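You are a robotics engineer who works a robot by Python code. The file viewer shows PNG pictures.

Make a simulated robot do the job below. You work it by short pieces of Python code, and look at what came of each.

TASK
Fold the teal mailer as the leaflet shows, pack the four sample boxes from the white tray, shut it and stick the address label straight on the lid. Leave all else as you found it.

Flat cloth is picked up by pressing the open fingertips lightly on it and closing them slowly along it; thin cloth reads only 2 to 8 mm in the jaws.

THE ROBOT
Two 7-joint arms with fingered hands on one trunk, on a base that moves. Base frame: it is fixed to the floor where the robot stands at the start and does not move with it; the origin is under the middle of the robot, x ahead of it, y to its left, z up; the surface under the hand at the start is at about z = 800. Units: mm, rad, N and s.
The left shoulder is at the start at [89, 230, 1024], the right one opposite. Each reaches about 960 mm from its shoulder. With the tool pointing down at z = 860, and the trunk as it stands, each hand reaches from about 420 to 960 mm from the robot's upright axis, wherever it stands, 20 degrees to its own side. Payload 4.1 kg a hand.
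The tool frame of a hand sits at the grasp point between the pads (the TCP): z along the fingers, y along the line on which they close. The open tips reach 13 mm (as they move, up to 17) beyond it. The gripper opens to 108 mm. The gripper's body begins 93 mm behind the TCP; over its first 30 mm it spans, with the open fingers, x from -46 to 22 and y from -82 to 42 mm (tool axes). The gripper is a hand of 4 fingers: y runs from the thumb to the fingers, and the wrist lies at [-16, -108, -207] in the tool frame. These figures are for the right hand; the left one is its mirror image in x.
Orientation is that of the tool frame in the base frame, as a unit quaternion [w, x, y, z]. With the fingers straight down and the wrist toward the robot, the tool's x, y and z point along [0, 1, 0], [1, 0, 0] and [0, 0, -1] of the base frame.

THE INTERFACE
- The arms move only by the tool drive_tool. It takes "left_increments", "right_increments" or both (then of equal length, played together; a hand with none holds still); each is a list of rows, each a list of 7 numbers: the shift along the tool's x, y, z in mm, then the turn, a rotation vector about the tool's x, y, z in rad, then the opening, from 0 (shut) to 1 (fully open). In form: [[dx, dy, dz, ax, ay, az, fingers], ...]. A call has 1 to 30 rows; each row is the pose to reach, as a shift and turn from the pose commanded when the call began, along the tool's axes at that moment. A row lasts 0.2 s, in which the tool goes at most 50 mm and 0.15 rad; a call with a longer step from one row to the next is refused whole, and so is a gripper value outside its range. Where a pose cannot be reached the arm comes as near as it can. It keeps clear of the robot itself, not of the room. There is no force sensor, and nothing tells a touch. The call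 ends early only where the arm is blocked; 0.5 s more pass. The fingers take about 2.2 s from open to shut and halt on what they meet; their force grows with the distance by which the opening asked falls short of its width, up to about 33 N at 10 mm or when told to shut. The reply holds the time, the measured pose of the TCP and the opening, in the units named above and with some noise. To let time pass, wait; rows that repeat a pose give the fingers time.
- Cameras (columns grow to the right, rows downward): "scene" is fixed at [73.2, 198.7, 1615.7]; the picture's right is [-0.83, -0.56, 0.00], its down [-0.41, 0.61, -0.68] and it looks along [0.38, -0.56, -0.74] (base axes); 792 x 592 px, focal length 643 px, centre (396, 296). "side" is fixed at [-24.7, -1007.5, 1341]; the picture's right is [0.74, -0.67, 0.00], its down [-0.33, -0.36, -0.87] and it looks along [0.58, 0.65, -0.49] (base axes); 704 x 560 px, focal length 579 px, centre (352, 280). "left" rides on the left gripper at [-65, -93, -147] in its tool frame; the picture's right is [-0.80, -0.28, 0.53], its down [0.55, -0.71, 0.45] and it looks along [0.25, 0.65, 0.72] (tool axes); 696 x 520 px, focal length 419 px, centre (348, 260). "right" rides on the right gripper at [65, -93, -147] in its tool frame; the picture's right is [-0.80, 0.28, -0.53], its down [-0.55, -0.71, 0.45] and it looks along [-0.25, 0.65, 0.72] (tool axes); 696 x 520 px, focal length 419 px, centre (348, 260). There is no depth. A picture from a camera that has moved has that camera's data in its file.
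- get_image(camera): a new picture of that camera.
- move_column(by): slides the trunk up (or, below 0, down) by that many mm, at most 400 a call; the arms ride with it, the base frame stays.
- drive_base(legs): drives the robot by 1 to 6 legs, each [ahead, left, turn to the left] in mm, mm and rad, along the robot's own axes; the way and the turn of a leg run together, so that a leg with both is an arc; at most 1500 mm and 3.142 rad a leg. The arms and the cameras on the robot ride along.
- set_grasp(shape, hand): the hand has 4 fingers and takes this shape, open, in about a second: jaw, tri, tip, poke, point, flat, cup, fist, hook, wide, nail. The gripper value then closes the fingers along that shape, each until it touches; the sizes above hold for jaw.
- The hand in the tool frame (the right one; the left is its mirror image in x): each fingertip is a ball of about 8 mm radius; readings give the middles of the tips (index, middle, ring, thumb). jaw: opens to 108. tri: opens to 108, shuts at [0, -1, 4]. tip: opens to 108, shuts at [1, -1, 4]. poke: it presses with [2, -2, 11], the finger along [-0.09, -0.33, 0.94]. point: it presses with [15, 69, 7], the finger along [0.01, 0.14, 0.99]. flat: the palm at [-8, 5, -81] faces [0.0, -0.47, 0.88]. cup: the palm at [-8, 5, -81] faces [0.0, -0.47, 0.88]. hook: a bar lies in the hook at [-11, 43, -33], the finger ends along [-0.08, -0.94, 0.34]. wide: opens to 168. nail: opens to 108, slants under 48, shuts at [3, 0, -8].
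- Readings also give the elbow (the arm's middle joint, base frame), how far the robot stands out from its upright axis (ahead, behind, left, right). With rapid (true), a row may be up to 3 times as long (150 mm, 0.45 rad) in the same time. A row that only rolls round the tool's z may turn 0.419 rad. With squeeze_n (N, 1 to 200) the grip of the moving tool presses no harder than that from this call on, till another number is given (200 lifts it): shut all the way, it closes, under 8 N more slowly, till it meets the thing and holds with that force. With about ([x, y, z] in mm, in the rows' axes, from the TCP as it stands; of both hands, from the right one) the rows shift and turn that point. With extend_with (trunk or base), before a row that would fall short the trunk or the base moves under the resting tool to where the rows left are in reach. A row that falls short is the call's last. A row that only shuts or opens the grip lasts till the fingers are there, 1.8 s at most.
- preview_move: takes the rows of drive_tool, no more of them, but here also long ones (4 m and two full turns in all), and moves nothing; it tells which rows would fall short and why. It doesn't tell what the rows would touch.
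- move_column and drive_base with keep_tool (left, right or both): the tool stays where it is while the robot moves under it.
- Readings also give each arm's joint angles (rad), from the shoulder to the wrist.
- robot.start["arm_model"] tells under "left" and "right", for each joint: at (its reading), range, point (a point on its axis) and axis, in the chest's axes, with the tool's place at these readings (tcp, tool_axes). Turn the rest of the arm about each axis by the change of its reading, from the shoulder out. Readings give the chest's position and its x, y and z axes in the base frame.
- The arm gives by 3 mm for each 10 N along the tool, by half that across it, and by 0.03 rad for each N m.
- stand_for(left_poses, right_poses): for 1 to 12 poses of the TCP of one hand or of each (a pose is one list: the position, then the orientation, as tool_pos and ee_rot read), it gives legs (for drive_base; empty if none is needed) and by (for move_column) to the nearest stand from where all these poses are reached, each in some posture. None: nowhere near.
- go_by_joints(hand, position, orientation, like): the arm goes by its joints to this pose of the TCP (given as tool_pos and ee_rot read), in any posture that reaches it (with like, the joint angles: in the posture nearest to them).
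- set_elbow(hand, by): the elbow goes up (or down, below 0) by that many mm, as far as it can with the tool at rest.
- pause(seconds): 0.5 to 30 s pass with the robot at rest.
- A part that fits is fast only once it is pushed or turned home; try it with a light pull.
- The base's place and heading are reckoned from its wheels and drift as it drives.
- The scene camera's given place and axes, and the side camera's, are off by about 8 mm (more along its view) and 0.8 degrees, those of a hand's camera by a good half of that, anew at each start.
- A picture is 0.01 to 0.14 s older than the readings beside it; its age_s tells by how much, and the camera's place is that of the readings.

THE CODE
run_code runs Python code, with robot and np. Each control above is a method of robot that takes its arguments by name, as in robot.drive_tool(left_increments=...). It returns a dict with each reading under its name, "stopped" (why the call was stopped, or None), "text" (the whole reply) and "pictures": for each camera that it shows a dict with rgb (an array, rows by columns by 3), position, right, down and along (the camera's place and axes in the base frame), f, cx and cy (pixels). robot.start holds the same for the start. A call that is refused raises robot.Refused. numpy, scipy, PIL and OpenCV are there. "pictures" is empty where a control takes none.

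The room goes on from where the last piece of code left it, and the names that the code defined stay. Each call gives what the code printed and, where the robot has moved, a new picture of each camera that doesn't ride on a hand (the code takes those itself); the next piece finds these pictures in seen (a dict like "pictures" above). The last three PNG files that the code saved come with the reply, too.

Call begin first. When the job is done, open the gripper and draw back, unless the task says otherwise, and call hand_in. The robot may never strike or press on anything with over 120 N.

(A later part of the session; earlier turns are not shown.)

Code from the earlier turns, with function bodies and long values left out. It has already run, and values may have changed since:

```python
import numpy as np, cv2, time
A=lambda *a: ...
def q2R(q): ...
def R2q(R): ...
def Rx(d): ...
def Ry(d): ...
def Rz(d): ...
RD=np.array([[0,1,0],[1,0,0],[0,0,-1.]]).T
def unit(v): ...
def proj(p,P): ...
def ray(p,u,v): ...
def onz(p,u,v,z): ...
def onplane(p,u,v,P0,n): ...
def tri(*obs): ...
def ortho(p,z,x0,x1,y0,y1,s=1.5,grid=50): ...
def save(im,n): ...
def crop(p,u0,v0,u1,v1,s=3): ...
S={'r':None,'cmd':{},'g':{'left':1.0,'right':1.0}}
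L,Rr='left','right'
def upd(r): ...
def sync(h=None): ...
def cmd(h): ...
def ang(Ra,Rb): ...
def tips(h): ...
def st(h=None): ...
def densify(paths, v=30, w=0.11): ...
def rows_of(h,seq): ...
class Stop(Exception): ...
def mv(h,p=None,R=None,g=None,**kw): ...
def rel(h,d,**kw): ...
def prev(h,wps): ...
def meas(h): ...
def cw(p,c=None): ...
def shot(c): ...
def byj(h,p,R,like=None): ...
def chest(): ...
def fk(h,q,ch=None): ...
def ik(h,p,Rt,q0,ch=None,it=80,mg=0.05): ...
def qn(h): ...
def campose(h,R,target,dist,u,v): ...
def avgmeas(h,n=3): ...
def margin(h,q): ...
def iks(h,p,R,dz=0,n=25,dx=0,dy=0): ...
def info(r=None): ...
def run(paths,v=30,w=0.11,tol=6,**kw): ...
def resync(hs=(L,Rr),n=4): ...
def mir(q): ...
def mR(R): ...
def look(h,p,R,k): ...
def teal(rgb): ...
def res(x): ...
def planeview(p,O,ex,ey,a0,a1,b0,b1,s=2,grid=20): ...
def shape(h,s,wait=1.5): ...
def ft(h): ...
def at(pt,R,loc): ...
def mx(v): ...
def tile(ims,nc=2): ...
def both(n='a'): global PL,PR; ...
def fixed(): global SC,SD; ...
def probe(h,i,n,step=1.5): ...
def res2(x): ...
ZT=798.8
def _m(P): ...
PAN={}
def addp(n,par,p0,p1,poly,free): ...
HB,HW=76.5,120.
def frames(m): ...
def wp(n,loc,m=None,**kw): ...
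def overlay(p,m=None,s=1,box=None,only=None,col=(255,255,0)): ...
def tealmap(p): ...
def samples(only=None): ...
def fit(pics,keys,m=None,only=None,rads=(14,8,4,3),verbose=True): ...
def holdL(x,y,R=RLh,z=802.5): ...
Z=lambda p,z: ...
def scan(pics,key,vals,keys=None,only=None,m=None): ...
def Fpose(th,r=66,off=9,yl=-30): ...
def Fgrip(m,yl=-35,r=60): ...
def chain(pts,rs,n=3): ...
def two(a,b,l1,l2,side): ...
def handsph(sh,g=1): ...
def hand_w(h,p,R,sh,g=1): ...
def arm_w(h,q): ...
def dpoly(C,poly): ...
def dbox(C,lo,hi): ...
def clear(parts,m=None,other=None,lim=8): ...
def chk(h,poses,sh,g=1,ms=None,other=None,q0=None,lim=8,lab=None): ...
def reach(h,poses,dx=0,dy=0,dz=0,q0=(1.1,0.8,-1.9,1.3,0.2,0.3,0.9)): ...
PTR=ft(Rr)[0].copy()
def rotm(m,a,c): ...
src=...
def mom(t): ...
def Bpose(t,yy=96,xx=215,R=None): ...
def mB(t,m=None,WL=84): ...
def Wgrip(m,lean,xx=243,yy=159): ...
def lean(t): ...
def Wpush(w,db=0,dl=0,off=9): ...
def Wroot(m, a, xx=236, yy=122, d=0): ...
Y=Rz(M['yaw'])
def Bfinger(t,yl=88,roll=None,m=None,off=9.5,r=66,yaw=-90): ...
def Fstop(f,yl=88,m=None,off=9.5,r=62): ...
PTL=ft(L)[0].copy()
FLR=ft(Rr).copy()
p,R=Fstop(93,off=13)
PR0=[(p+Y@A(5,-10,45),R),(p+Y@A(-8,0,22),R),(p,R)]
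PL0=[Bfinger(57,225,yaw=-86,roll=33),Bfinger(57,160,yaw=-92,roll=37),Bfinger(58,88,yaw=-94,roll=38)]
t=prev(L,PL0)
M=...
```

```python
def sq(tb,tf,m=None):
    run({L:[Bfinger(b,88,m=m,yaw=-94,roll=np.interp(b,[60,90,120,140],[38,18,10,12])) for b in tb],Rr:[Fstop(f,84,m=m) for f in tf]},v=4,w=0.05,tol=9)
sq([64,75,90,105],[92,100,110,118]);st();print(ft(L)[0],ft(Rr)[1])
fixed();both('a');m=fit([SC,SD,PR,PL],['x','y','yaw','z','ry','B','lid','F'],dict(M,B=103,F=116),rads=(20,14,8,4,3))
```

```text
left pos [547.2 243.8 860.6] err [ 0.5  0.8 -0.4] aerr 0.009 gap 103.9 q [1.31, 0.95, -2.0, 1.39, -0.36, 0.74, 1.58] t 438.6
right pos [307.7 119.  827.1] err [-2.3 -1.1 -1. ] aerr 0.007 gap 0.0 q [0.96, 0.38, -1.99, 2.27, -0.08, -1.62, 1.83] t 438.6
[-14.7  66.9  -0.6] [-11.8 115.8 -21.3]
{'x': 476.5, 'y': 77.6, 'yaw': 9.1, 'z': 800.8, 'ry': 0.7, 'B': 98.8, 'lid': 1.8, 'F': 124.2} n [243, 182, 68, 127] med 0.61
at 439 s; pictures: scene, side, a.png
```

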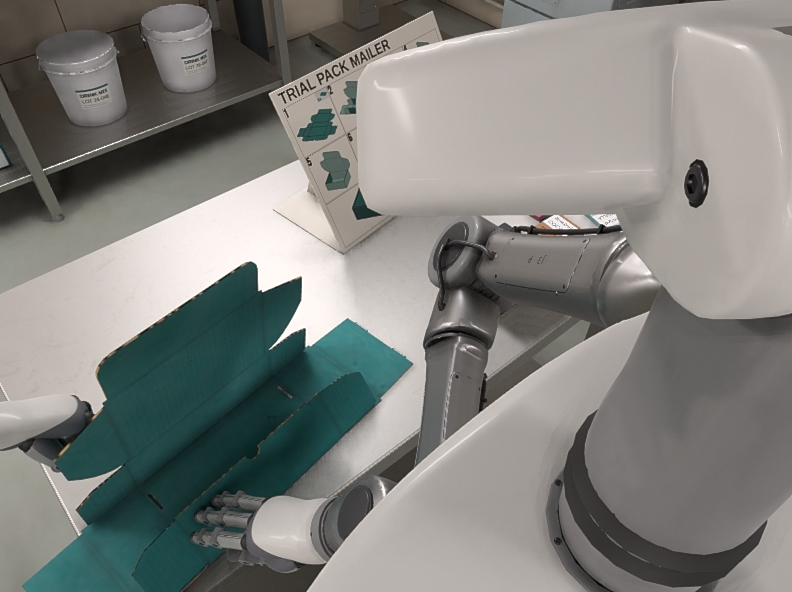

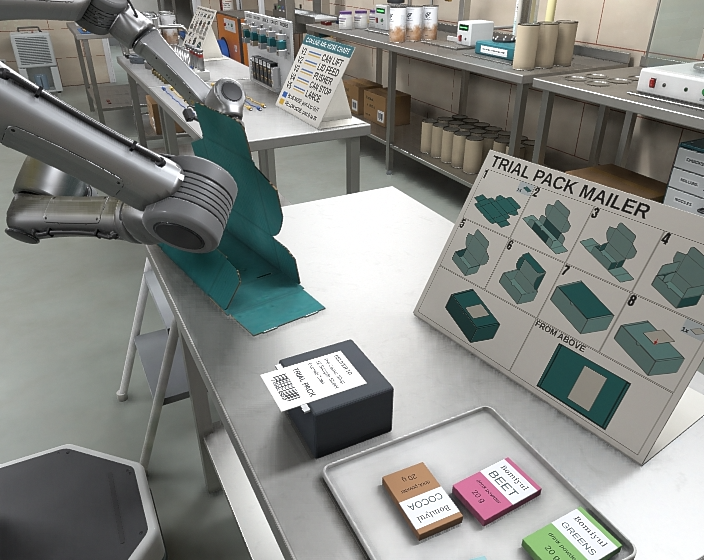

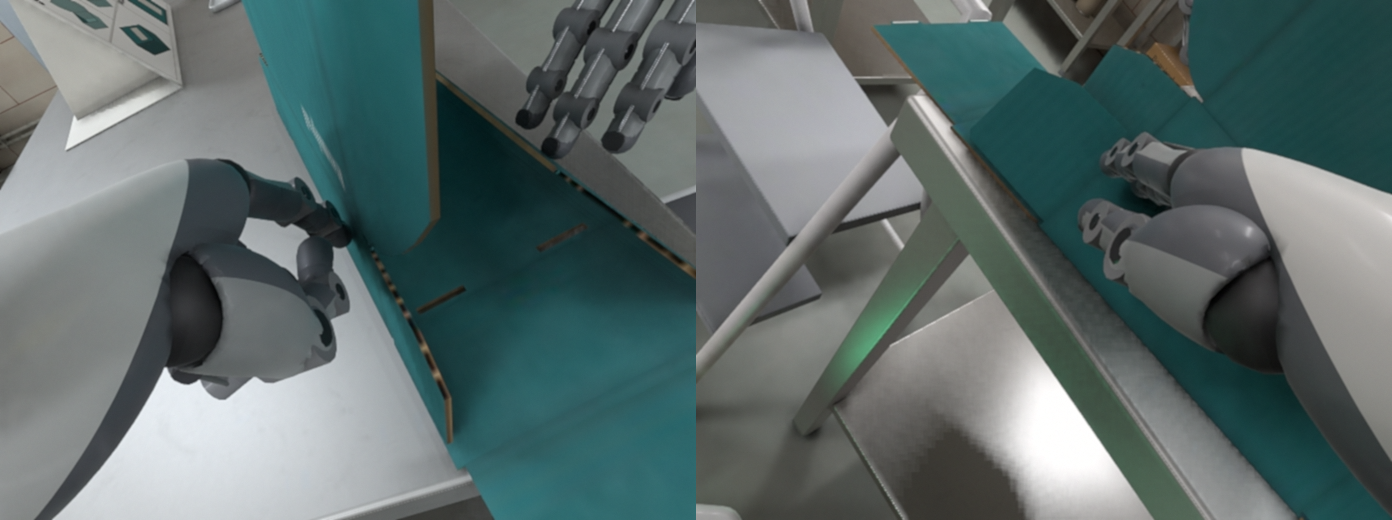

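```python
M.update(x=m['x'],y=m['y'],yaw=m['yaw'])
sq([108,116,124],[125,125,125])
fixed();both('a');m=fit([SC,SD,PR,PL],['x','y','yaw','B','lid','F'],dict(M,B=122,F=126),rads=(20,14,8,4,3))
M.update(x=m['x'],y=m['y'],yaw=m['yaw'])
sq([130,137],[126,126]);st()
fixed();both('a');m=fit([SC,SD,PR,PL],['x','y','yaw','B','lid','F'],dict(M,B=136,F=126),rads=(20,14,8,4,3))
```

```text
{'x': 469.3, 'y': 76.8, 'yaw': 8.6, 'B': 119.8, 'lid': 1.6, 'F': 129.3} n [180, 158, 76, 112] med 0.97
left pos [498.7 236.1 848.8] err [-0.5 -0.8  1.3] aerr 0.008 gap 0.2 q [1.28, 1.02, -2.0, 1.58, -0.43, 0.57, 1.59] t 442.8
right pos [303.6 120.4 824. ] err [ 0.3 -0.7 -0.7] aerr 0.011 gap 0.0 q [0.94, 0.37, -2.0, 2.26, -0.1, -1.63, 1.83] t 442.8
{'x': 464.5, 'y': 77.3, 'yaw': 8.5, 'B': 134.5, 'lid': 0.5, 'F': 128.9} n [167, 95, 76, 119] med 0.95
at 443 s; pictures: scene, side, a.png
```

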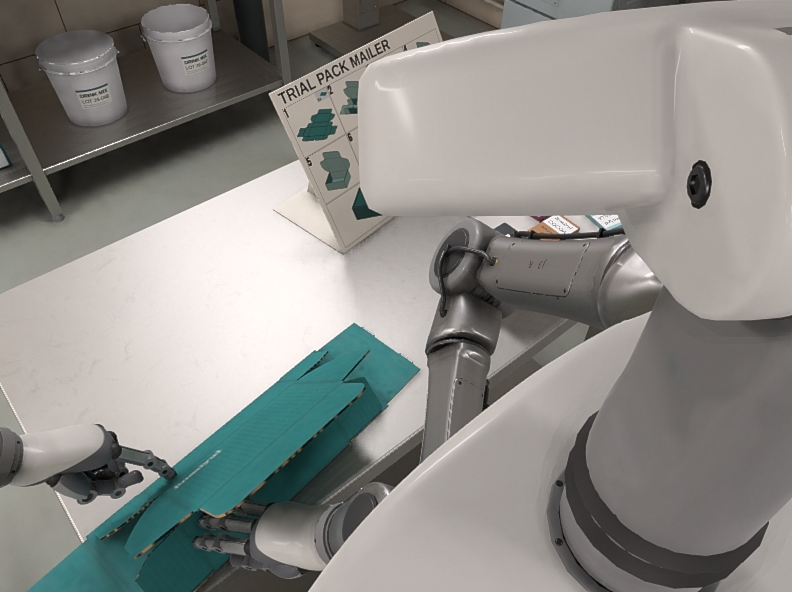

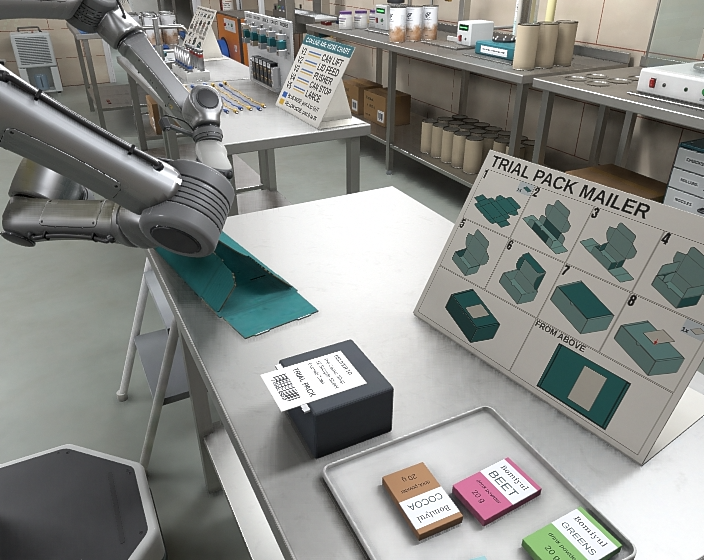

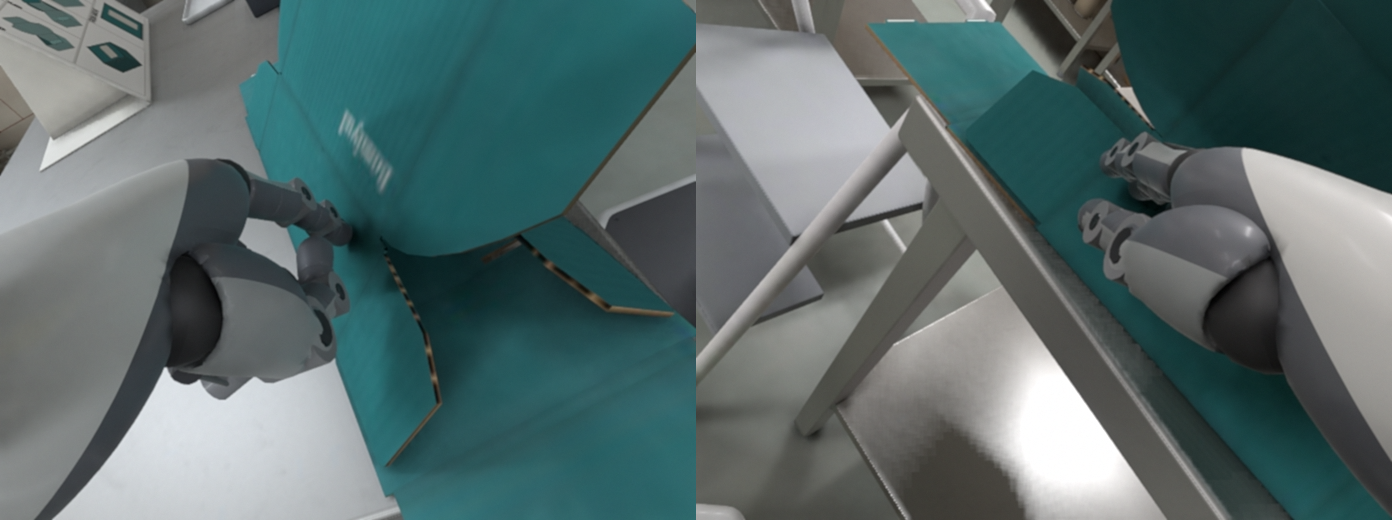

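```python
M.update(x=m['x'],y=m['y'],yaw=m['yaw'])
sq([125,110,95,80],[122,112,100,86])
fixed();both('a');m=fit([SC,SD,PR,PL],['x','y','yaw','B','lid','F','WL','WR'],dict(M,B=88,F=93),rads=(20,14,8,4,3))
```

```text
{'x': 463.6, 'y': 76.5, 'yaw': 8.7, 'B': 94.1, 'lid': 2.5, 'F': 99.3, 'WL': 4.3, 'WR': 0.9} n [247, 196, 96, 92] med 0.53
at 447 s; pictures: scene, side, a.png
```

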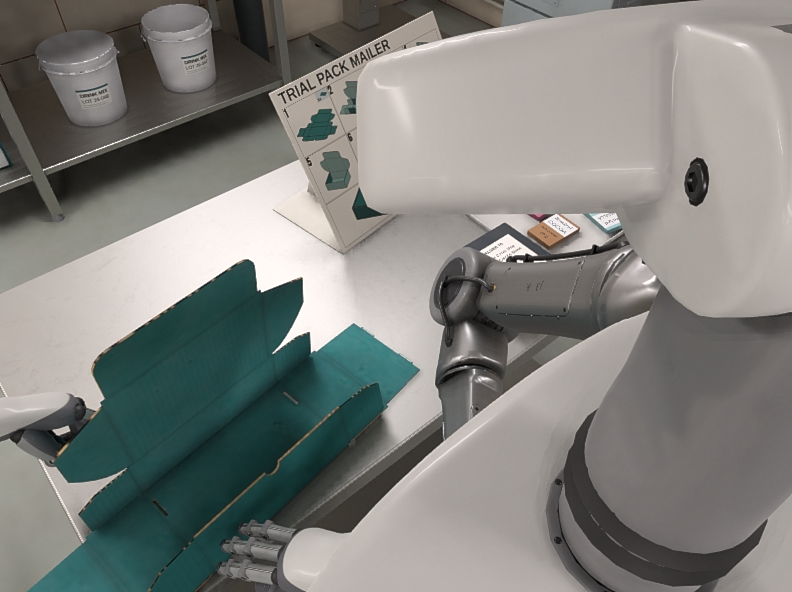

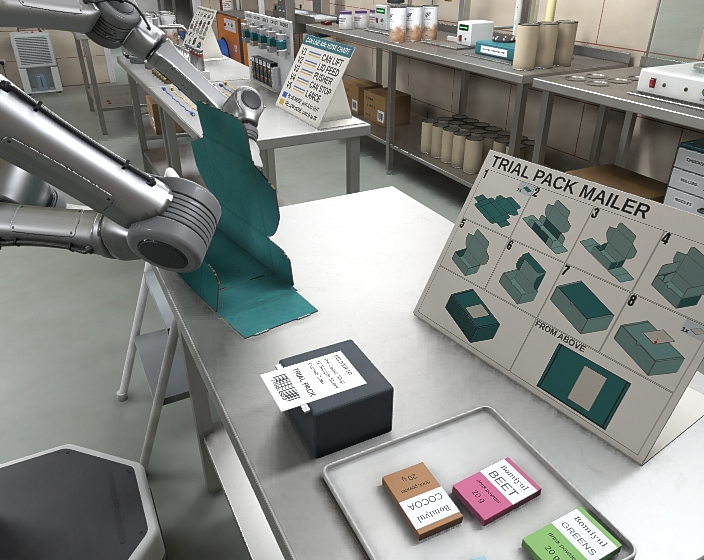

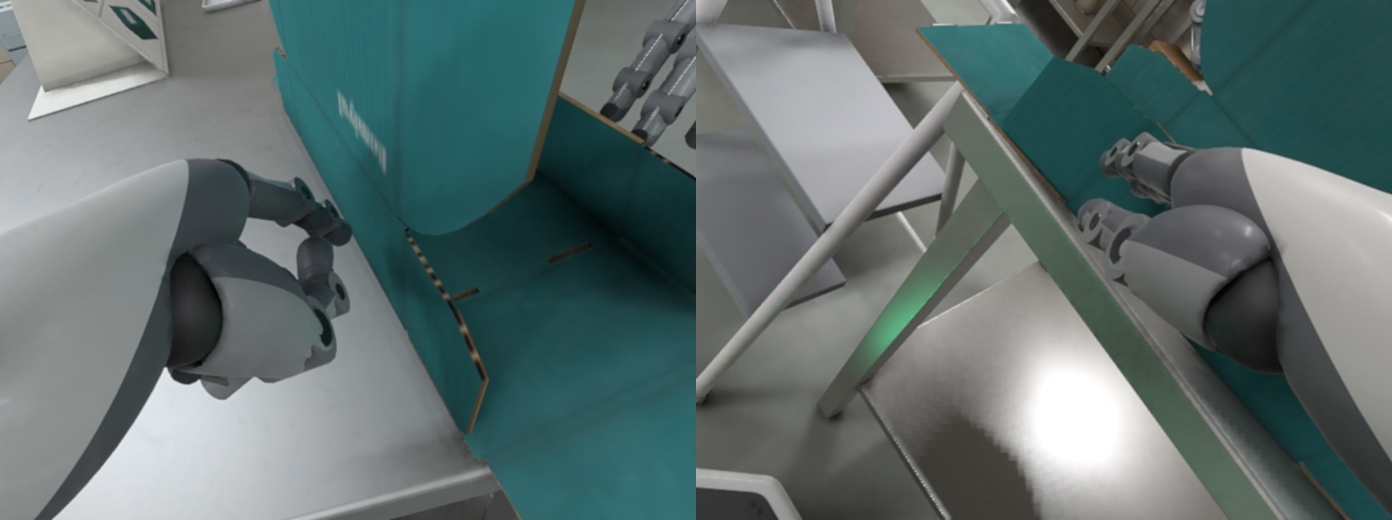

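```python
M=m;Y=Rz(M['yaw'])
p,R=cmd(L);pr,Rq=cmd(Rr)
run({L:[(p+Y@A(8,70,0),R),(p+Y@A(8,150,20),Y@Ry(10)@Rz(-88)@RD)],Rr:[(pr+Y@A(-5,-10,20),Rq),(pr+Y@A(20,-70,60),Rz(10)@Rq)]},v=20)
mv(L,(480,380,980),Y@Rz(-80)@RD); mv(Rr,(420,-130,960),Y@Rz(60)@RD)
shape(Rr,'point');PTR=ft(Rr)[0].copy();PTL=ft(L)[0].copy();print(PTR,PTL)
src=r'''
_hs={}
def hs_(h,sh,g):
    k=(h,sh,round(g,2))
    if k not in _hs:
        d=handsph(sh,g);C=np.concatenate([v for v in d.values()]);lab=np.concatenate([[n]*len(v) for n,v in d.items()])
        _hs[k]=(C[:,:3]*([-1,1,1] if h==L else [1,1,1]),C[:,3],lab)
    return _hs[k]
def mind(h,p,R,sh,g,m,contact=(),other=None,T=None):
    C,r,lab=hs_(h,sh,g);C=C@R.T+p;T=T or frames(m);best=(C[:,2]-r-ZT+4).min() if not any(c[1]=='base' for c in contact) else 99
    for n,q in PAN.items():
        d=dpoly((C-T[n][1])@T[n][0],q['poly'])-r-1.4
        for k,nn in contact:
            if nn==n: d=np.where(lab==k,np.where(d>-1.5,99,d),d)
        best=min(best,d.min())
    if other is not None:
        C2=np.concatenate([v[0] for v in other.values()]);r2=np.concatenate([v[1] for v in other.values()])
        best=min(best,(np.linalg.norm(C[:,None]-C2[None],axis=2)-r[:,None]-r2[None]).min())
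    return best
def HR(h,yaw,tilt=0,roll=0,m=None):
    R=Rz(yaw)@Ry(tilt)@Rx(roll)@RD
    return Rz((m or M)['yaw'])@(R if h==Rr else mR(R))
def earpt(n,a,r=52,zz=45,off=9.5,m=None):
    sx=1 if n[1]=='B' else -1;sy=1 if n[2]=='L' else -1
    return wp(n,(sx*(HB+zz),sy*(117+r),-off),dict(m or M,**{n:a}))
'''
open('h8.py','w').write(src);exec(src)
fixed();both('a');M=fit([SC,SD,PR,PL],['x','y','yaw','B','lid','F','WL','WR','eBL','eBR','eFL','eFR'],rads=(8,4,3))
for n in('eFR','eBR'):
  for a in(0,30,60,90,115,140):
    mm=dict(M,**{n:a,'eFR':a if n=='eFR' else 92},F=92,B=93);T=frames(mm);o=[]
    for yaw in range(15,106,15):
        for tilt in(-10,0,10,20):
            for zz in(45,):
                R=HR(Rr,yaw,tilt);o.append((round(mind(Rr,at(earpt(n,a,zz=zz,m=mm),R,PTR),R,'point',1,mm,[('i',n)],T=T)),yaw,tilt))
    print(n,a,sorted(o)[::-1][:9])
```

```text
STOP None ["right hand out of reach, approached as far as the arm can: row 8 (row 8: the arm would meet the robot's body; short by 4.0 mm and 0.0 rad)", "left joints allow a turn about the tool's z of: [5.061, -1.047]", "right joints allow a turn about the tool's z of: [0.0, 0.0]"]
left pos [541.9 380.5 871.8] err [  1.5 -15.4  -3. ] aerr 0.057 gap 0.2 q [1.25, 1.16, -1.98, 1.34, -0.36, 0.87, 1.45] t 449.7
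right pos [278.   62.  879.5] err [ -8.8  12.8 -10.6] aerr 0.045 gap 0.0 q [0.51, 0.56, -1.66, 2.52, -0.24, -1.62, 1.2] t 449.7
Traceback (most recent call last):
  File "code78", line 3, in <module>
    run({L:[(p+Y@A(8,70,0),R),(p+Y@A(8,150,20),Y@Ry(10)@Rz(-88)@RD)],Rr:[(pr+Y@A(-5,-10,20),Rq),(pr+Y@A(20,-70,60),Rz(10)@Rq)]},v=20)
    ~~~^^^^^^^^^^^^^^^^^^^^^^^^^^^^^^^^^^^^^^^^^^^^^^^^^^^^^^^^^^^^^^^^^^^^^^^^^^^^^^^^^^^^^^^^^^^^^^^^^^^^^^^^^^^^^^^^^^^^^^^^^^^^^^
Stop
at 450 s; pictures: scene, side
```

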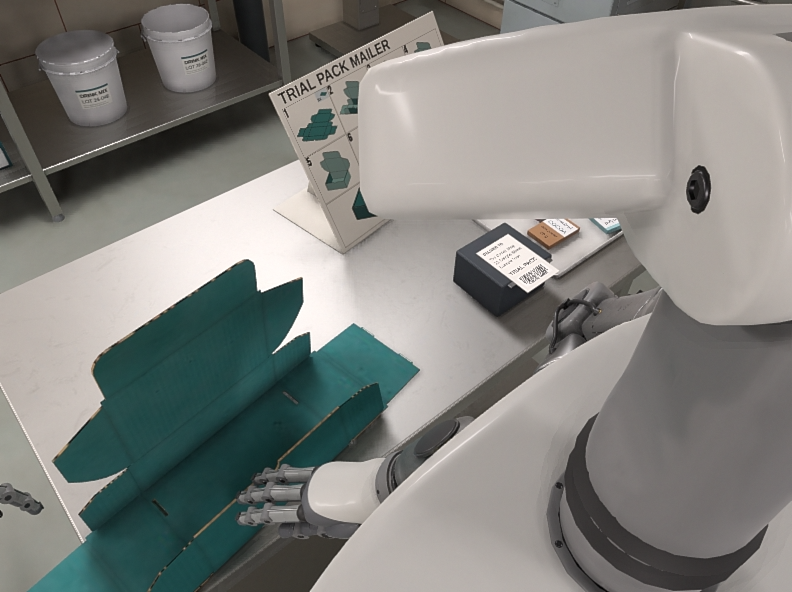

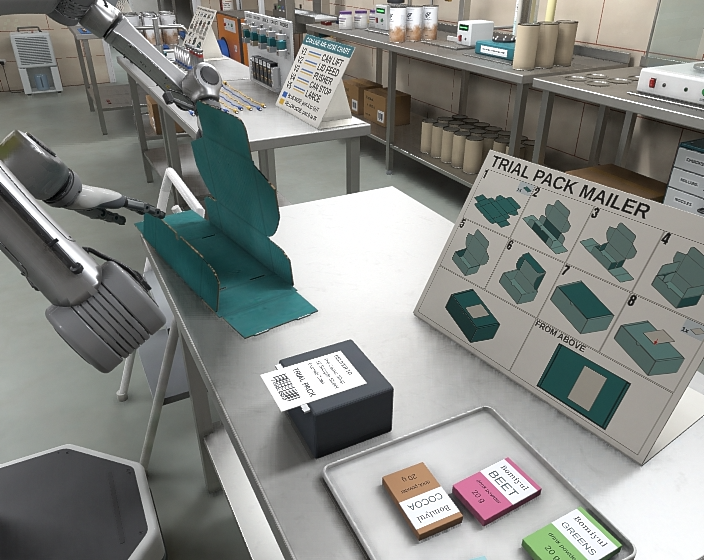

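```python
P=[(cmd(Rr)[0]+[30,-15,20],Rz(8)@cmd(Rr)[1]),(A(400,-110,930),Y@Rz(60)@RD)];print(prev(Rr,P)[:200])
run({Rr:P});mv(L,(500,380,980),Y@Rz(-80)@RD)
mv(Rr,(470,-150,960))
shape(Rr,'point',0)
upd(robot.drive_base(legs=[[-70,0,0]]));print(info());sync()
upd(robot.pause(seconds=1));PTR=ft(Rr)[0].copy();PTL=ft(L)[0].copy();print(PTR,PTL)
src=r'''
_hs={}
def hs_(h,sh,g):
    k=(h,sh,round(g,2))
    if k not in _hs:
        d=handsph(sh,g);C=np.concatenate([v for v in d.values()]);lab=np.concatenate([[n]*len(v) for n,v in d.items()])
        _hs[k]=(C[:,:3]*([-1,1,1] if h==L else [1,1,1]),C[:,3],lab)
    return _hs[k]
def mind(h,p,R,sh,g,m,contact=(),other=None,T=None):
    C,r,lab=hs_(h,sh,g);C=C@R.T+p;T=T or frames(m);best=(C[:,2]-r-ZT+4).min() if not any(c[1]=='base' for c in contact) else 99
    for n,q in PAN.items():
        d=dpoly((C-T[n][1])@T[n][0],q['poly'])-r-1.4
        for k,nn in contact:
            if nn==n: d=np.where(lab==k,np.where(d>-1.5,99,d),d)
        best=min(best,d.min())
    if other is not None:
        C2=np.concatenate([v[0] for v in other.values()]);r2=np.concatenate([v[1] for v in other.values()])
        best=min(best,(np.linalg.norm(C[:,None]-C2[None],axis=2)-r[:,None]-r2[None]).min())
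    return best
def HR(h,yaw,tilt=0,roll=0,m=None):
    R=Rz(yaw)@Ry(tilt)@Rx(roll)@RD
    return Rz((m or M)['yaw'])@(R if h==Rr else mR(R))
def earpt(n,a,r=52,zz=45,off=9.5,m=None):
    sx=1 if n[1]=='B' else -1;sy=1 if n[2]=='L' else -1
    return wp(n,(sx*(HB+zz),sy*(117+r),-off),dict(m or M,**{n:a}))
'''
open('h8.py','w').write(src);exec(src)
fixed();both('a');M=fit([SC,SD],['x','y','yaw','B','lid','F','WL','WR','eBL','eBR','eFL','eFR'],rads=(8,4,3));fit([PR,PL],['x','y','yaw'],rads=(8,4,3))
for n in('eFR','eBR'):
  for a in(0,30,60,90,115,140):
    mm=dict(M,F=92,B=93);mm['eFR']=92;mm[n]=a;T=frames(mm);o=[]
    for yaw in range(15,106,15):
        for tilt in(-10,0,10,20):
            R=HR(Rr,yaw,tilt);o.append((round(mind(Rr,at(earpt(n,a,m=mm),R,PTR),R,'point',1,mm,[('i',n)],T=T)),yaw,tilt))
    print(n,a,sorted(o)[::-1][:9])
```

```text
right hand would fall short: row 1, 2 (row 1: the arm would meet the robot's body; short by 37.0 mm and 0.14 rad; another posture of the arm reaches the last pose; with extend_with the robot looks for
STOP None ["right hand out of reach, approached as far as the arm can: row 1 (row 1: the arm would meet the robot's body; short by 17.0 mm and 0.07 rad)", "right joints allow a turn about the tool's z of: [0.0, 0.0]"]
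left pos [541.7 380.4 872. ] err [-0.2 -0.1  0.2] aerr 0.000 gap 0.2 q [1.25, 1.16, -1.98, 1.34, -0.36, 0.88, 1.45] t 450.3
right pos [280.9  61.8 880.2] err [-119.1  171.8  -49.8] aerr 0.568 gap 0.0 q [0.41, 0.54, -1.57, 2.52, -0.25, -1.61, 1.07] t 450.3
Traceback (most recent call last):
  File "code79", line 2, in <module>
    run({Rr:P});mv(L,(500,380,980),Y@Rz(-80)@RD)
    ~~~^^^^^^^^
Stop
at 450 s; pictures: scene, side
```

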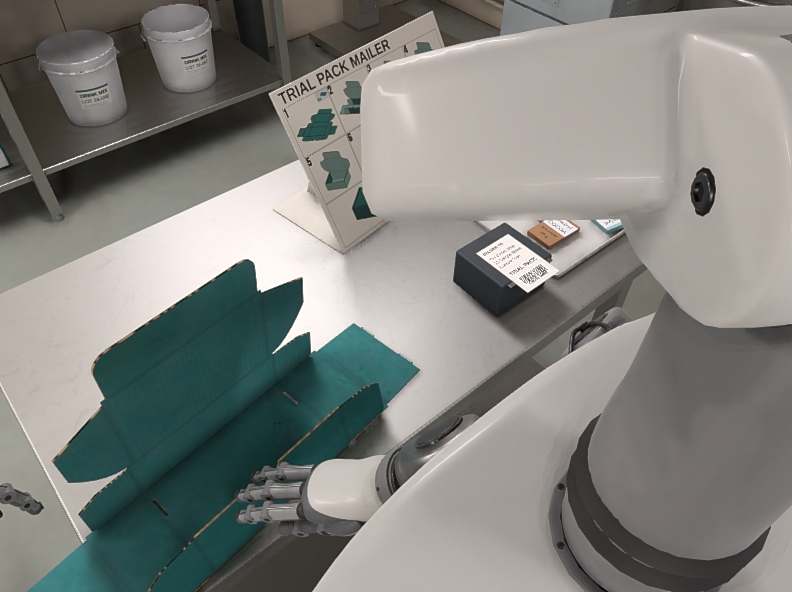

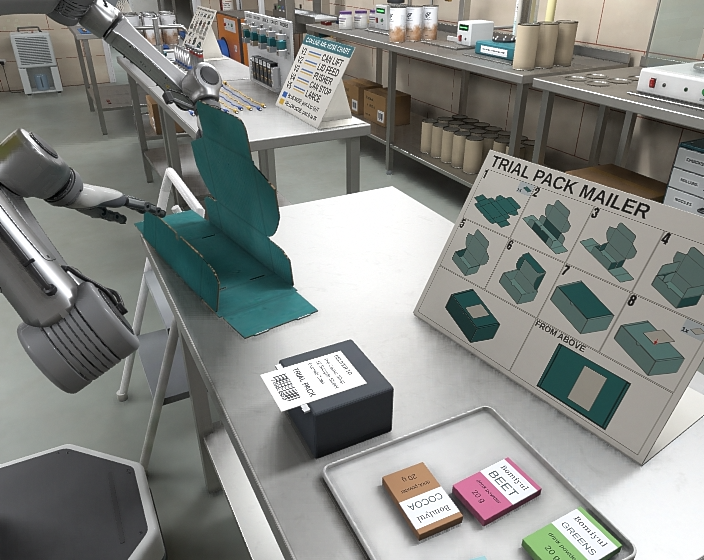

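```python
def go(h,P,**kw):
    t=prev(h,P)
    if not t.startswith('every'): print(t[:300]); raise Stop()
    return run({h:P},**kw)
go(L,[(A(500,380,980),Y@Rz(-80)@RD)])
upd(robot.drive_base(legs=[[-70,0,0]],keep_tool='right'));print(info());sync()
upd(robot.set_elbow(hand='right',by=120));print(info());sync();st()
go(Rr,[(cmd(Rr)[0]+[10,-15,30],Rz(8)@cmd(Rr)[1]),(A(400,-130,950),Y@Rz(60)@RD)])
shape(Rr,'point');PTR=ft(Rr)[0].copy();PTL=ft(L)[0].copy();print(PTR,PTL)
src=r'''
_hs={}
def hs_(h,sh,g):
    k=(h,sh,round(g,2))
    if k not in _hs:
        d=handsph(sh,g);C=np.concatenate([v for v in d.values()]);lab=np.concatenate([[n]*len(v) for n,v in d.items()])
        _hs[k]=(C[:,:3]*([-1,1,1] if h==L else [1,1,1]),C[:,3],lab)
    return _hs[k]
def mind(h,p,R,sh,g,m,contact=(),other=None,T=None):
    C,r,lab=hs_(h,sh,g);C=C@R.T+p;T=T or frames(m);best=(C[:,2]-r-ZT+4).min() if not any(c[1]=='base' for c in contact) else 99
    for n,q in PAN.items():
        d=dpoly((C-T[n][1])@T[n][0],q['poly'])-r-1.4
        for k,nn in contact:
            if nn==n: d=np.where(lab==k,np.where(d>-1.5,99,d),d)
        best=min(best,d.min())
    if other is not None:
        C2=np.concatenate([v[0] for v in other.values()]);r2=np.concatenate([v[1] for v in other.values()])
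        best=min(best,(np.linalg.norm(C[:,None]-C2[None],axis=2)-r[:,None]-r2[None]).min())
    return best
def HR(h,yaw,tilt=0,roll=0,m=None):
    R=Rz(yaw)@Ry(tilt)@Rx(roll)@RD
    return Rz((m or M)['yaw'])@(R if h==Rr else mR(R))
def earpt(n,a,r=52,zz=45,off=9.5,m=None):
    sx=1 if n[1]=='B' else -1;sy=1 if n[2]=='L' else -1
    return wp(n,(sx*(HB+zz),sy*(117+r),-off),dict(m or M,**{n:a}))
'''
open('h8.py','w').write(src);exec(src)
fixed();both('a');M=fit([SC,SD],['x','y','yaw','B','lid','F','WL','WR','eBL','eBR','eFL','eFR'],rads=(8,4,3));fit([PR,PL],['x','y','yaw'],rads=(8,4,3))
for n in('eFR','eBR'):
  for a in(0,30,60,90,115,140):
    mm=dict(M,F=92,B=93);mm['eFR']=92;mm[n]=a;T=frames(mm);o=[]
    for yaw in range(15,106,15):
        for tilt in(-10,0,10,20):
            R=HR(Rr,yaw,tilt);o.append((round(mind(Rr,at(earpt(n,a,m=mm),R,PTR),R,'point',1,mm,[('i',n)],T=T)),yaw,tilt))
    print(n,a,sorted(o)[::-1][:9])
```

```text
[]
[]
left pos [427.9 379.5 979.2] err [0. 0. 0.] aerr 0.000 gap 0.2 q [1.44, 1.52, -2.01, 1.84, -0.59, 0.53, 1.71] t 455.7
right pos [279.1  59.5 880. ] err [0. 0. 0.] aerr 0.000 gap 0.0 q [0.96, 0.67, -1.85, 2.44, -0.05, -1.41, 1.57] t 455.7
[15.4 67.  -0.1] [-14.5  68.6   0.2]
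{'x': 464.7, 'y': 76.1, 'yaw': 8.7, 'B': 95.7, 'lid': 0.6, 'F': 98.5, 'WL': 1.0, 'WR': 0.2, 'eBL': 1.3, 'eBR': 1.5, 'eFL': -1.7, 'eFR': -1.2} n [241, 237] med 0.50
{'x': 463.5, 'y': 78.1, 'yaw': 8.7} n [170, 231] med 0.93
eFR 0 [(36, 15, -10), (31, 30, -10), (26, 45, -10), (21, 60, -10), (15, 75, -10), (11, 105, 20), (10, 105, 10), (-2, 105, 0), (-2, 90, 20)]
eFR 30 [(36, 45, -10), (36, 30, -10), (36, 15, -10), (31, 60, -10), (26, 75, -10), (21, 90, -10), (15, 105, -10), (-2, 105, 0), (-2, 90, 0)]
eFR 60 [(35, 75, -10), (35, 60, -10), (35, 45, -10), (35, 30, -10), (31, 90, -10), (31, 30, 0), (30, 15, -10), (27, 15, 0), (26, 105, -10)]
eFR 90 [(34, 75, -10), (34, 60, -10), (31, 60, 0), (30, 45, -10), (29, 90, -10), (27, 45, 0), (23, 30, -10), (20, 30, 0), (18, 30, 10)]
eFR 115 [(31, 75, -10), (28, 90, -10), (28, 75, 0), (25, 60, -10), (22, 60, 0), (17, 45, -10), (15, 45, 0), (14, 45, 10), (8, 30, 20)]
eFR 140 [(27, 90, -10), (24, 90, 0), (19, 75, -10), (17, 75, 0), (15, 75, 10), (10, 105, -10), (10, 60, -10), (9, 60, 20), (9, 60, 10)]
eBR 0 [(20, 105, 0), (20, 105, -10), (17, 105, 10), (15, 90, 0), (15, 90, -10), (13, 90, 10), (11, 75, 0), (11, 75, -10), (10, 30, 0)]
eBR 30 [(26, 90, -10), (24, 105, -10), (20, 75, -10), (18, 75, 0), (15, 90, 0), (15, 60, 0), (15, 60, -10), (12, 105, 0), (11, 45, 0)]
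eBR 60 [(27, 75, -10), (25, 60, -10), (20, 60, 0), (20, 45, -10), (19, 90, -10), (19, 45, 0), (15, 30, 10), (14, 45, 10), (14, 30, 0)]
eBR 90 [(21, 30, 10), (20, 60, -10), (20, 45, 0), (20, 30, 0), (19, 45, -10), (18, 30, -10), (18, 15, 20), (17, 15, 10), (16, 15, 0)]
eBR 115 [(17, 60, -10), (10, 45, -10), (3, 30, -10), (-2, 75, -10), (-2, 45, 0), (-2, 30, 0), (-2, 15, 10), (-3, 60, 0), (-3, 30, 10)]
eBR 140 [(5, 60, -10), (-2, 45, -10), (-2, 15, 0), (-3, 60, 0), (-3, 45, 0), (-4, 30, 0), (-4, 15, 10), (-5, 45, 10), (-5, 30, 10)]
at 461 s; pictures: scene, side, a.png
```

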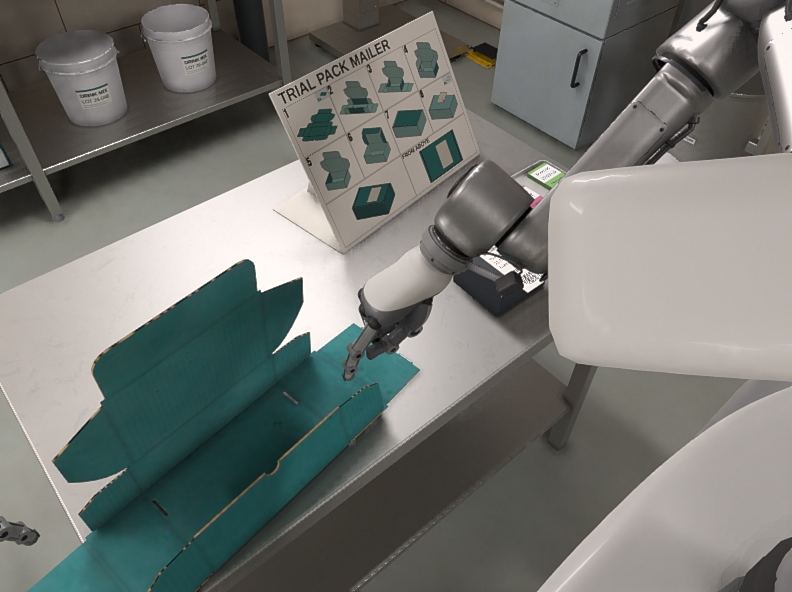

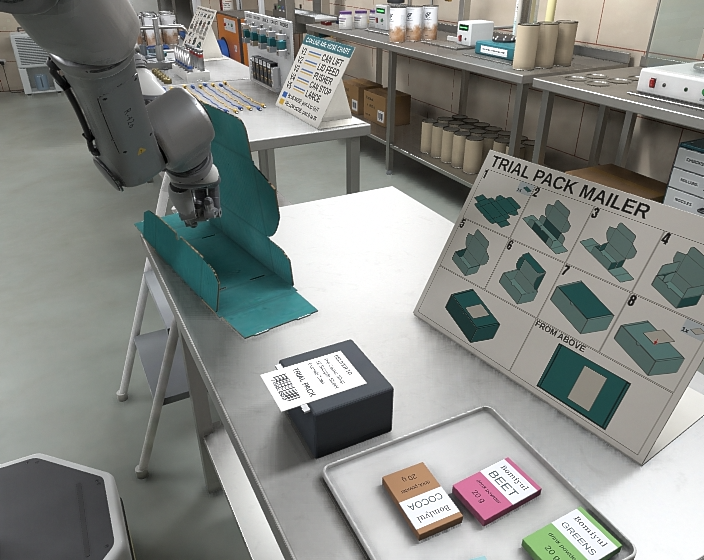

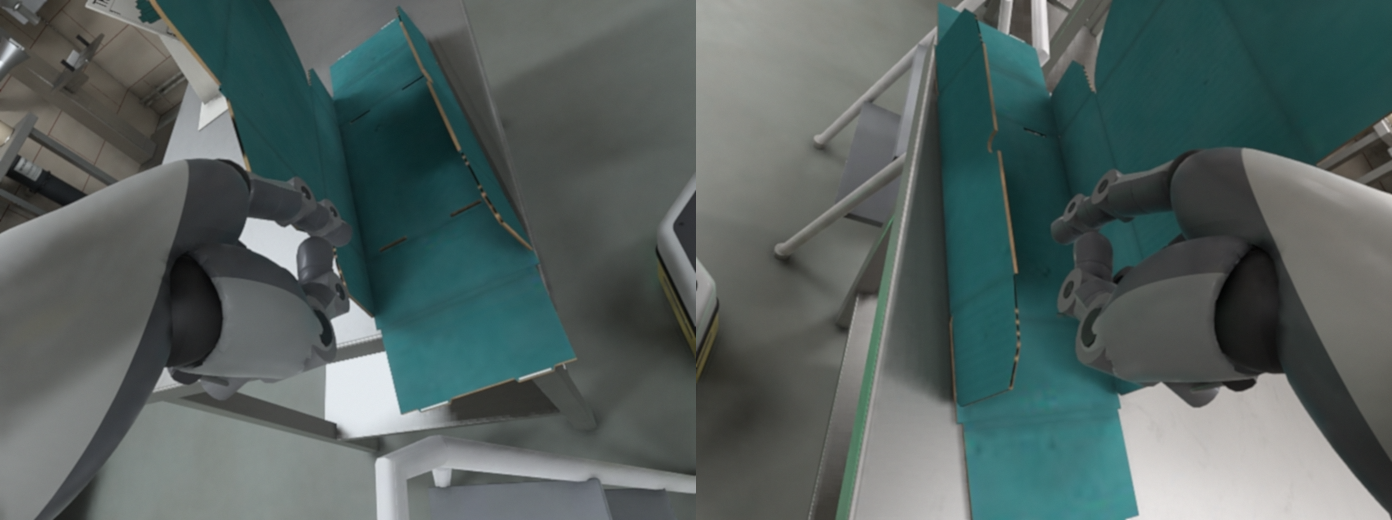

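```python
M.update(eBL=0,eBR=0,eFL=0,eFR=0,WL=1,WR=0)
def holdpose(h,x,y,yaw=80,tilt=5,z=803):
    R=HR(h,yaw,tilt);return at(Z(wp('base',(x,y,0)),z),R,PTL if h==L else PTR),R
HLp=holdpose(L,-22,15,78,5)
oL=hand_w(L,*HLp,'point');print(clear(oL,M,lim=20))
n='eBR'
for a in(115,128,140):
    mm=dict(M,B=93);mm[n]=a;T=frames(mm);o=[]
    for yaw in (45,60,75):
        for tilt in(-20,-10,0):
          for roll in(-20,-10,0,10,20):
            R=HR(Rr,yaw,tilt,roll);o.append((round(mind(Rr,at(earpt(n,a,m=mm,r=54,off=10),R,PTR),R,'point',1,mm,[('i',n)],T=T,other=oL)),yaw,tilt,roll))
    print(n,a,sorted(o)[::-1][:9])
print(HR(Rr,90,0,10)@A(0,0,-1))
```

```text
i/base:-6 i/table:-3 t/F:14 t/eFL:18
eBR 115 [(32, 75, -20, -20), (30, 75, -10, -20), (28, 60, -20, 0), (27, 45, -10, 20), (26, 60, -10, -10), (25, 60, -20, 20), (25, 60, -20, 10), (22, 75, -20, -10), (21, 45, -10, 10)]
eBR 128 [(29, 75, -20, -20), (27, 60, -10, -10), (24, 75, -10, -20), (22, 60, -20, 0), (22, 45, -10, 10), (21, 45, -10, 20), (21, 45, -20, 20), (19, 75, 0, -20), (18, 60, -20, -10)]
eBR 140 [(26, 60, 0, -20), (23, 45, -20, 20), (21, 75, -20, -20), (21, 60, -10, -20), (21, 60, -20, -10), (20, 60, -10, -10), (20, 45, -10, 0), (16, 75, -10, -20), (16, 45, -10, 10)]
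[0.2 0.  1. ]
at 461 s; pictures: none, as the robot has not moved
```

```python
def earposes(h,n,angs,m=None,r=54,off=10):
    m=m or M;P=[];ms=[]
    for a in angs:
        if n[1]=='B': yaw=np.interp(a,[0,40,80,140],[88,80,64,58]);tilt=-10;roll=np.interp(a,[0,60,120],[0,0,-10])
        else: yaw=np.interp(a,[0,60,140],[45,60,85]);tilt=-10;roll=0
        R=HR(h,yaw,tilt,roll,m);mm=dict(m);mm[n]=a
        P.append((at(earpt(n,a,r=r,off=off,m=mm),R,PTL if h==L else PTR),R));ms.append(mm)
    return P,ms
go(L,[(HLp[0]+Y@A(-10,60,110),HLp[1]),(HLp[0]+[0,0,90],HLp[1]),(HLp[0]+[0,0,15],HLp[1])]);mv(L,HLp[0],v=6,tol=12)
n='eBR';angs=[-8,0,15,30,45,60,75,90,105,118,132]
P,ms=earposes(Rr,n,angs,dict(M,B=95));ms[0]=M
pre=[(P[0][0]+Y@A(-30,-55,50),P[0][1]),(P[0][0]+Y@A(0,-45,0),P[0][1])]
chk(Rr,pre+P,'point',ms=[M,M]+ms,other=oL,lim=9)
go(Rr,pre+P[:1],v=20);go(Rr,P[1:],v=6,w=0.06);st()
fixed();both('a');m=fit([SC,SD,PR,PL],['x','y','yaw','B','lid','F',n],ms[-1],rads=(8,4,3))
run({Rr:earposes(Rr,n,[120,105,90,75,60],off=11)[0]},v=10)
fixed();both('b');sc_=scan([SC,SD,PR,PL],n,range(60,120,2),only=[n],m=m);print(sc_)
```

```text
0 ik0 mg0.05 
1 ik0 mg0.05 
2 ik0 mg0.09 
3 ik0 mg0.10 i/eBR:2
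4 ik0 mg0.13 i/eBR:2
5 ik0 mg0.17 i/eBR:2
6 ik0 mg0.21 i/eBR:1
7 ik0 mg0.29 i/eBR:1
8 ik0 mg0.48 i/eBR:1
9 ik0 mg0.67 i/eBR:1
10 ik0 mg0.67 i/eBR:0
11 ik0 mg0.63 i/eBR:-0
12 ik0 mg0.63 i/eBR:-0
left pos [432.3 156.4 814.2] err [ 2.3 -0.3  5. ] aerr 0.031 gap 0.2 q [1.46, 0.79, -2.26, 1.71, -0.74, -0.03, 2.21] t 477.1
right pos [493.3 -75.5 832.9] err [ 1.  -1.   1.2] aerr 0.007 gap 0.0 q [1.03, 1.02, -1.76, 1.81, -0.04, -0.16, 1.07] t 477.1
{'x': 456.6, 'y': 85.3, 'yaw': 8.5, 'B': 93.5, 'lid': -0.7, 'F': 105.3, 'eBR': 137.8} n [27, 6, 2, 18] med 0.53
[(1.1, 62), (1.0, 64), (0.9, 72), (0.9, 60)]
at 480 s; pictures: scene, side, a.png, b.png
```

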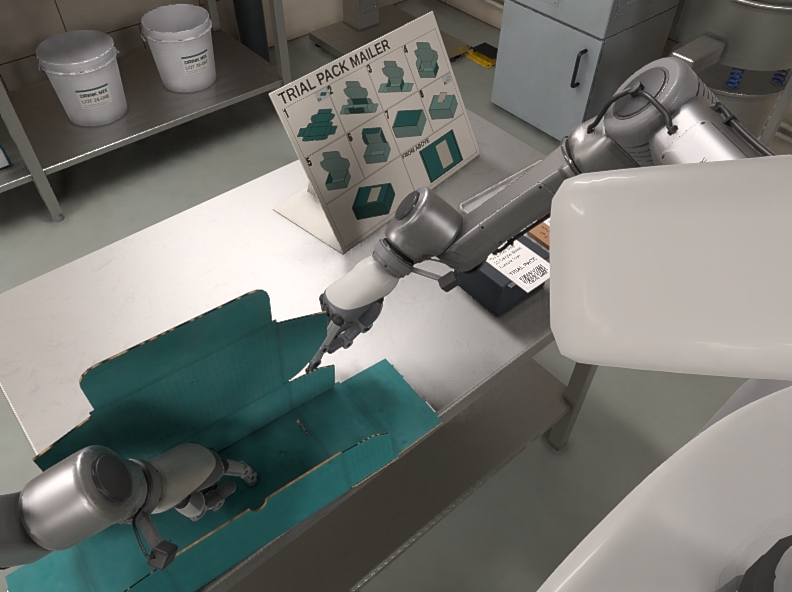

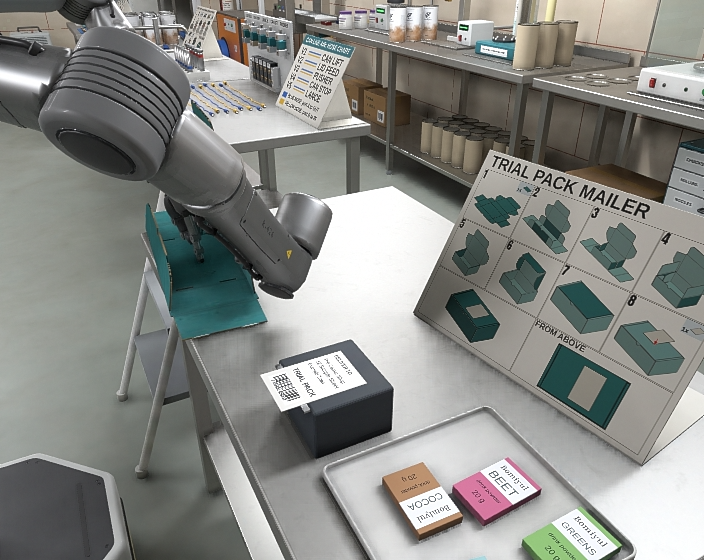

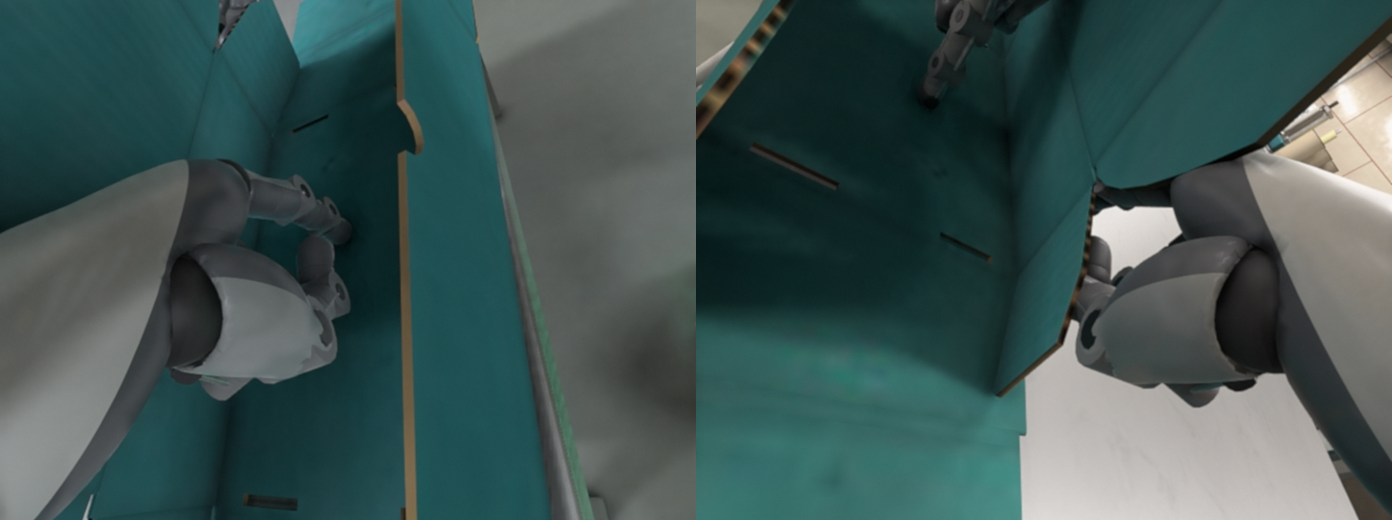

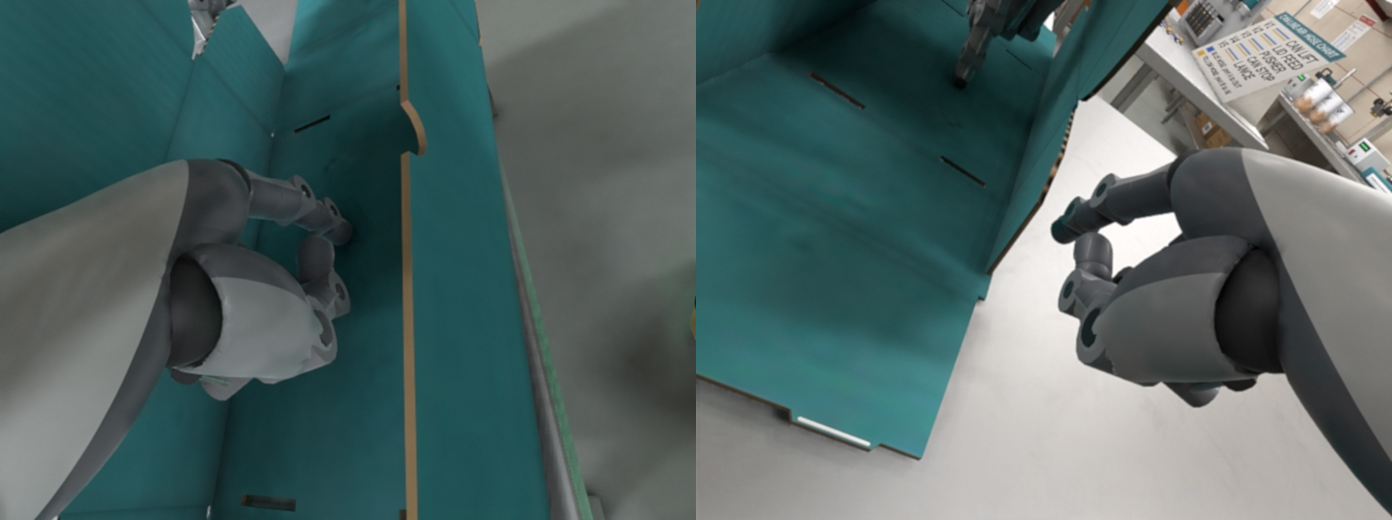

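```python
p,R=cmd(Rr);go(Rr,[(p+[0,-50,10],R),(p+[-10,-90,70],R)])
fixed();both('a')
best=None
for yw in(-8,-12,-16,-20):
    c=tips(L)[0];mm=rotm(dict(M,eBR=10,F=97,B=95),yw-M['yaw'],c)
    mm=fit([SC,SD,PR,PL],['x','y','yaw','B','lid','F','eBR'],mm,rads=(20,14,8,4,3))
M=mm
save(tile([overlay(SC,box=(0,240,480,592),s=1.45),overlay(PR)]),'a')
```

```text
{'x': 434.4, 'y': 102.7, 'yaw': -4.0, 'B': 95.8, 'lid': 0.3, 'F': 99.8, 'eBR': 2.3} n [198, 199, 135, 60] med 0.56
{'x': 434.4, 'y': 102.8, 'yaw': -4.0, 'B': 95.8, 'lid': 0.1, 'F': 99.9, 'eBR': 2.2} n [198, 199, 135, 60] med 0.56
{'x': 434.7, 'y': 102.8, 'yaw': -4.0, 'B': 96.4, 'lid': -0.6, 'F': 99.7, 'eBR': -95.6} n [185, 181, 110, 50] med 0.73
{'x': 487.1, 'y': 80.5, 'yaw': -21.7, 'B': 99.4, 'lid': 3.0, 'F': 80.2, 'eBR': 22.7} n [70, 63, 22, 9] med 1.57
at 482 s; pictures: scene, side, a.png
```

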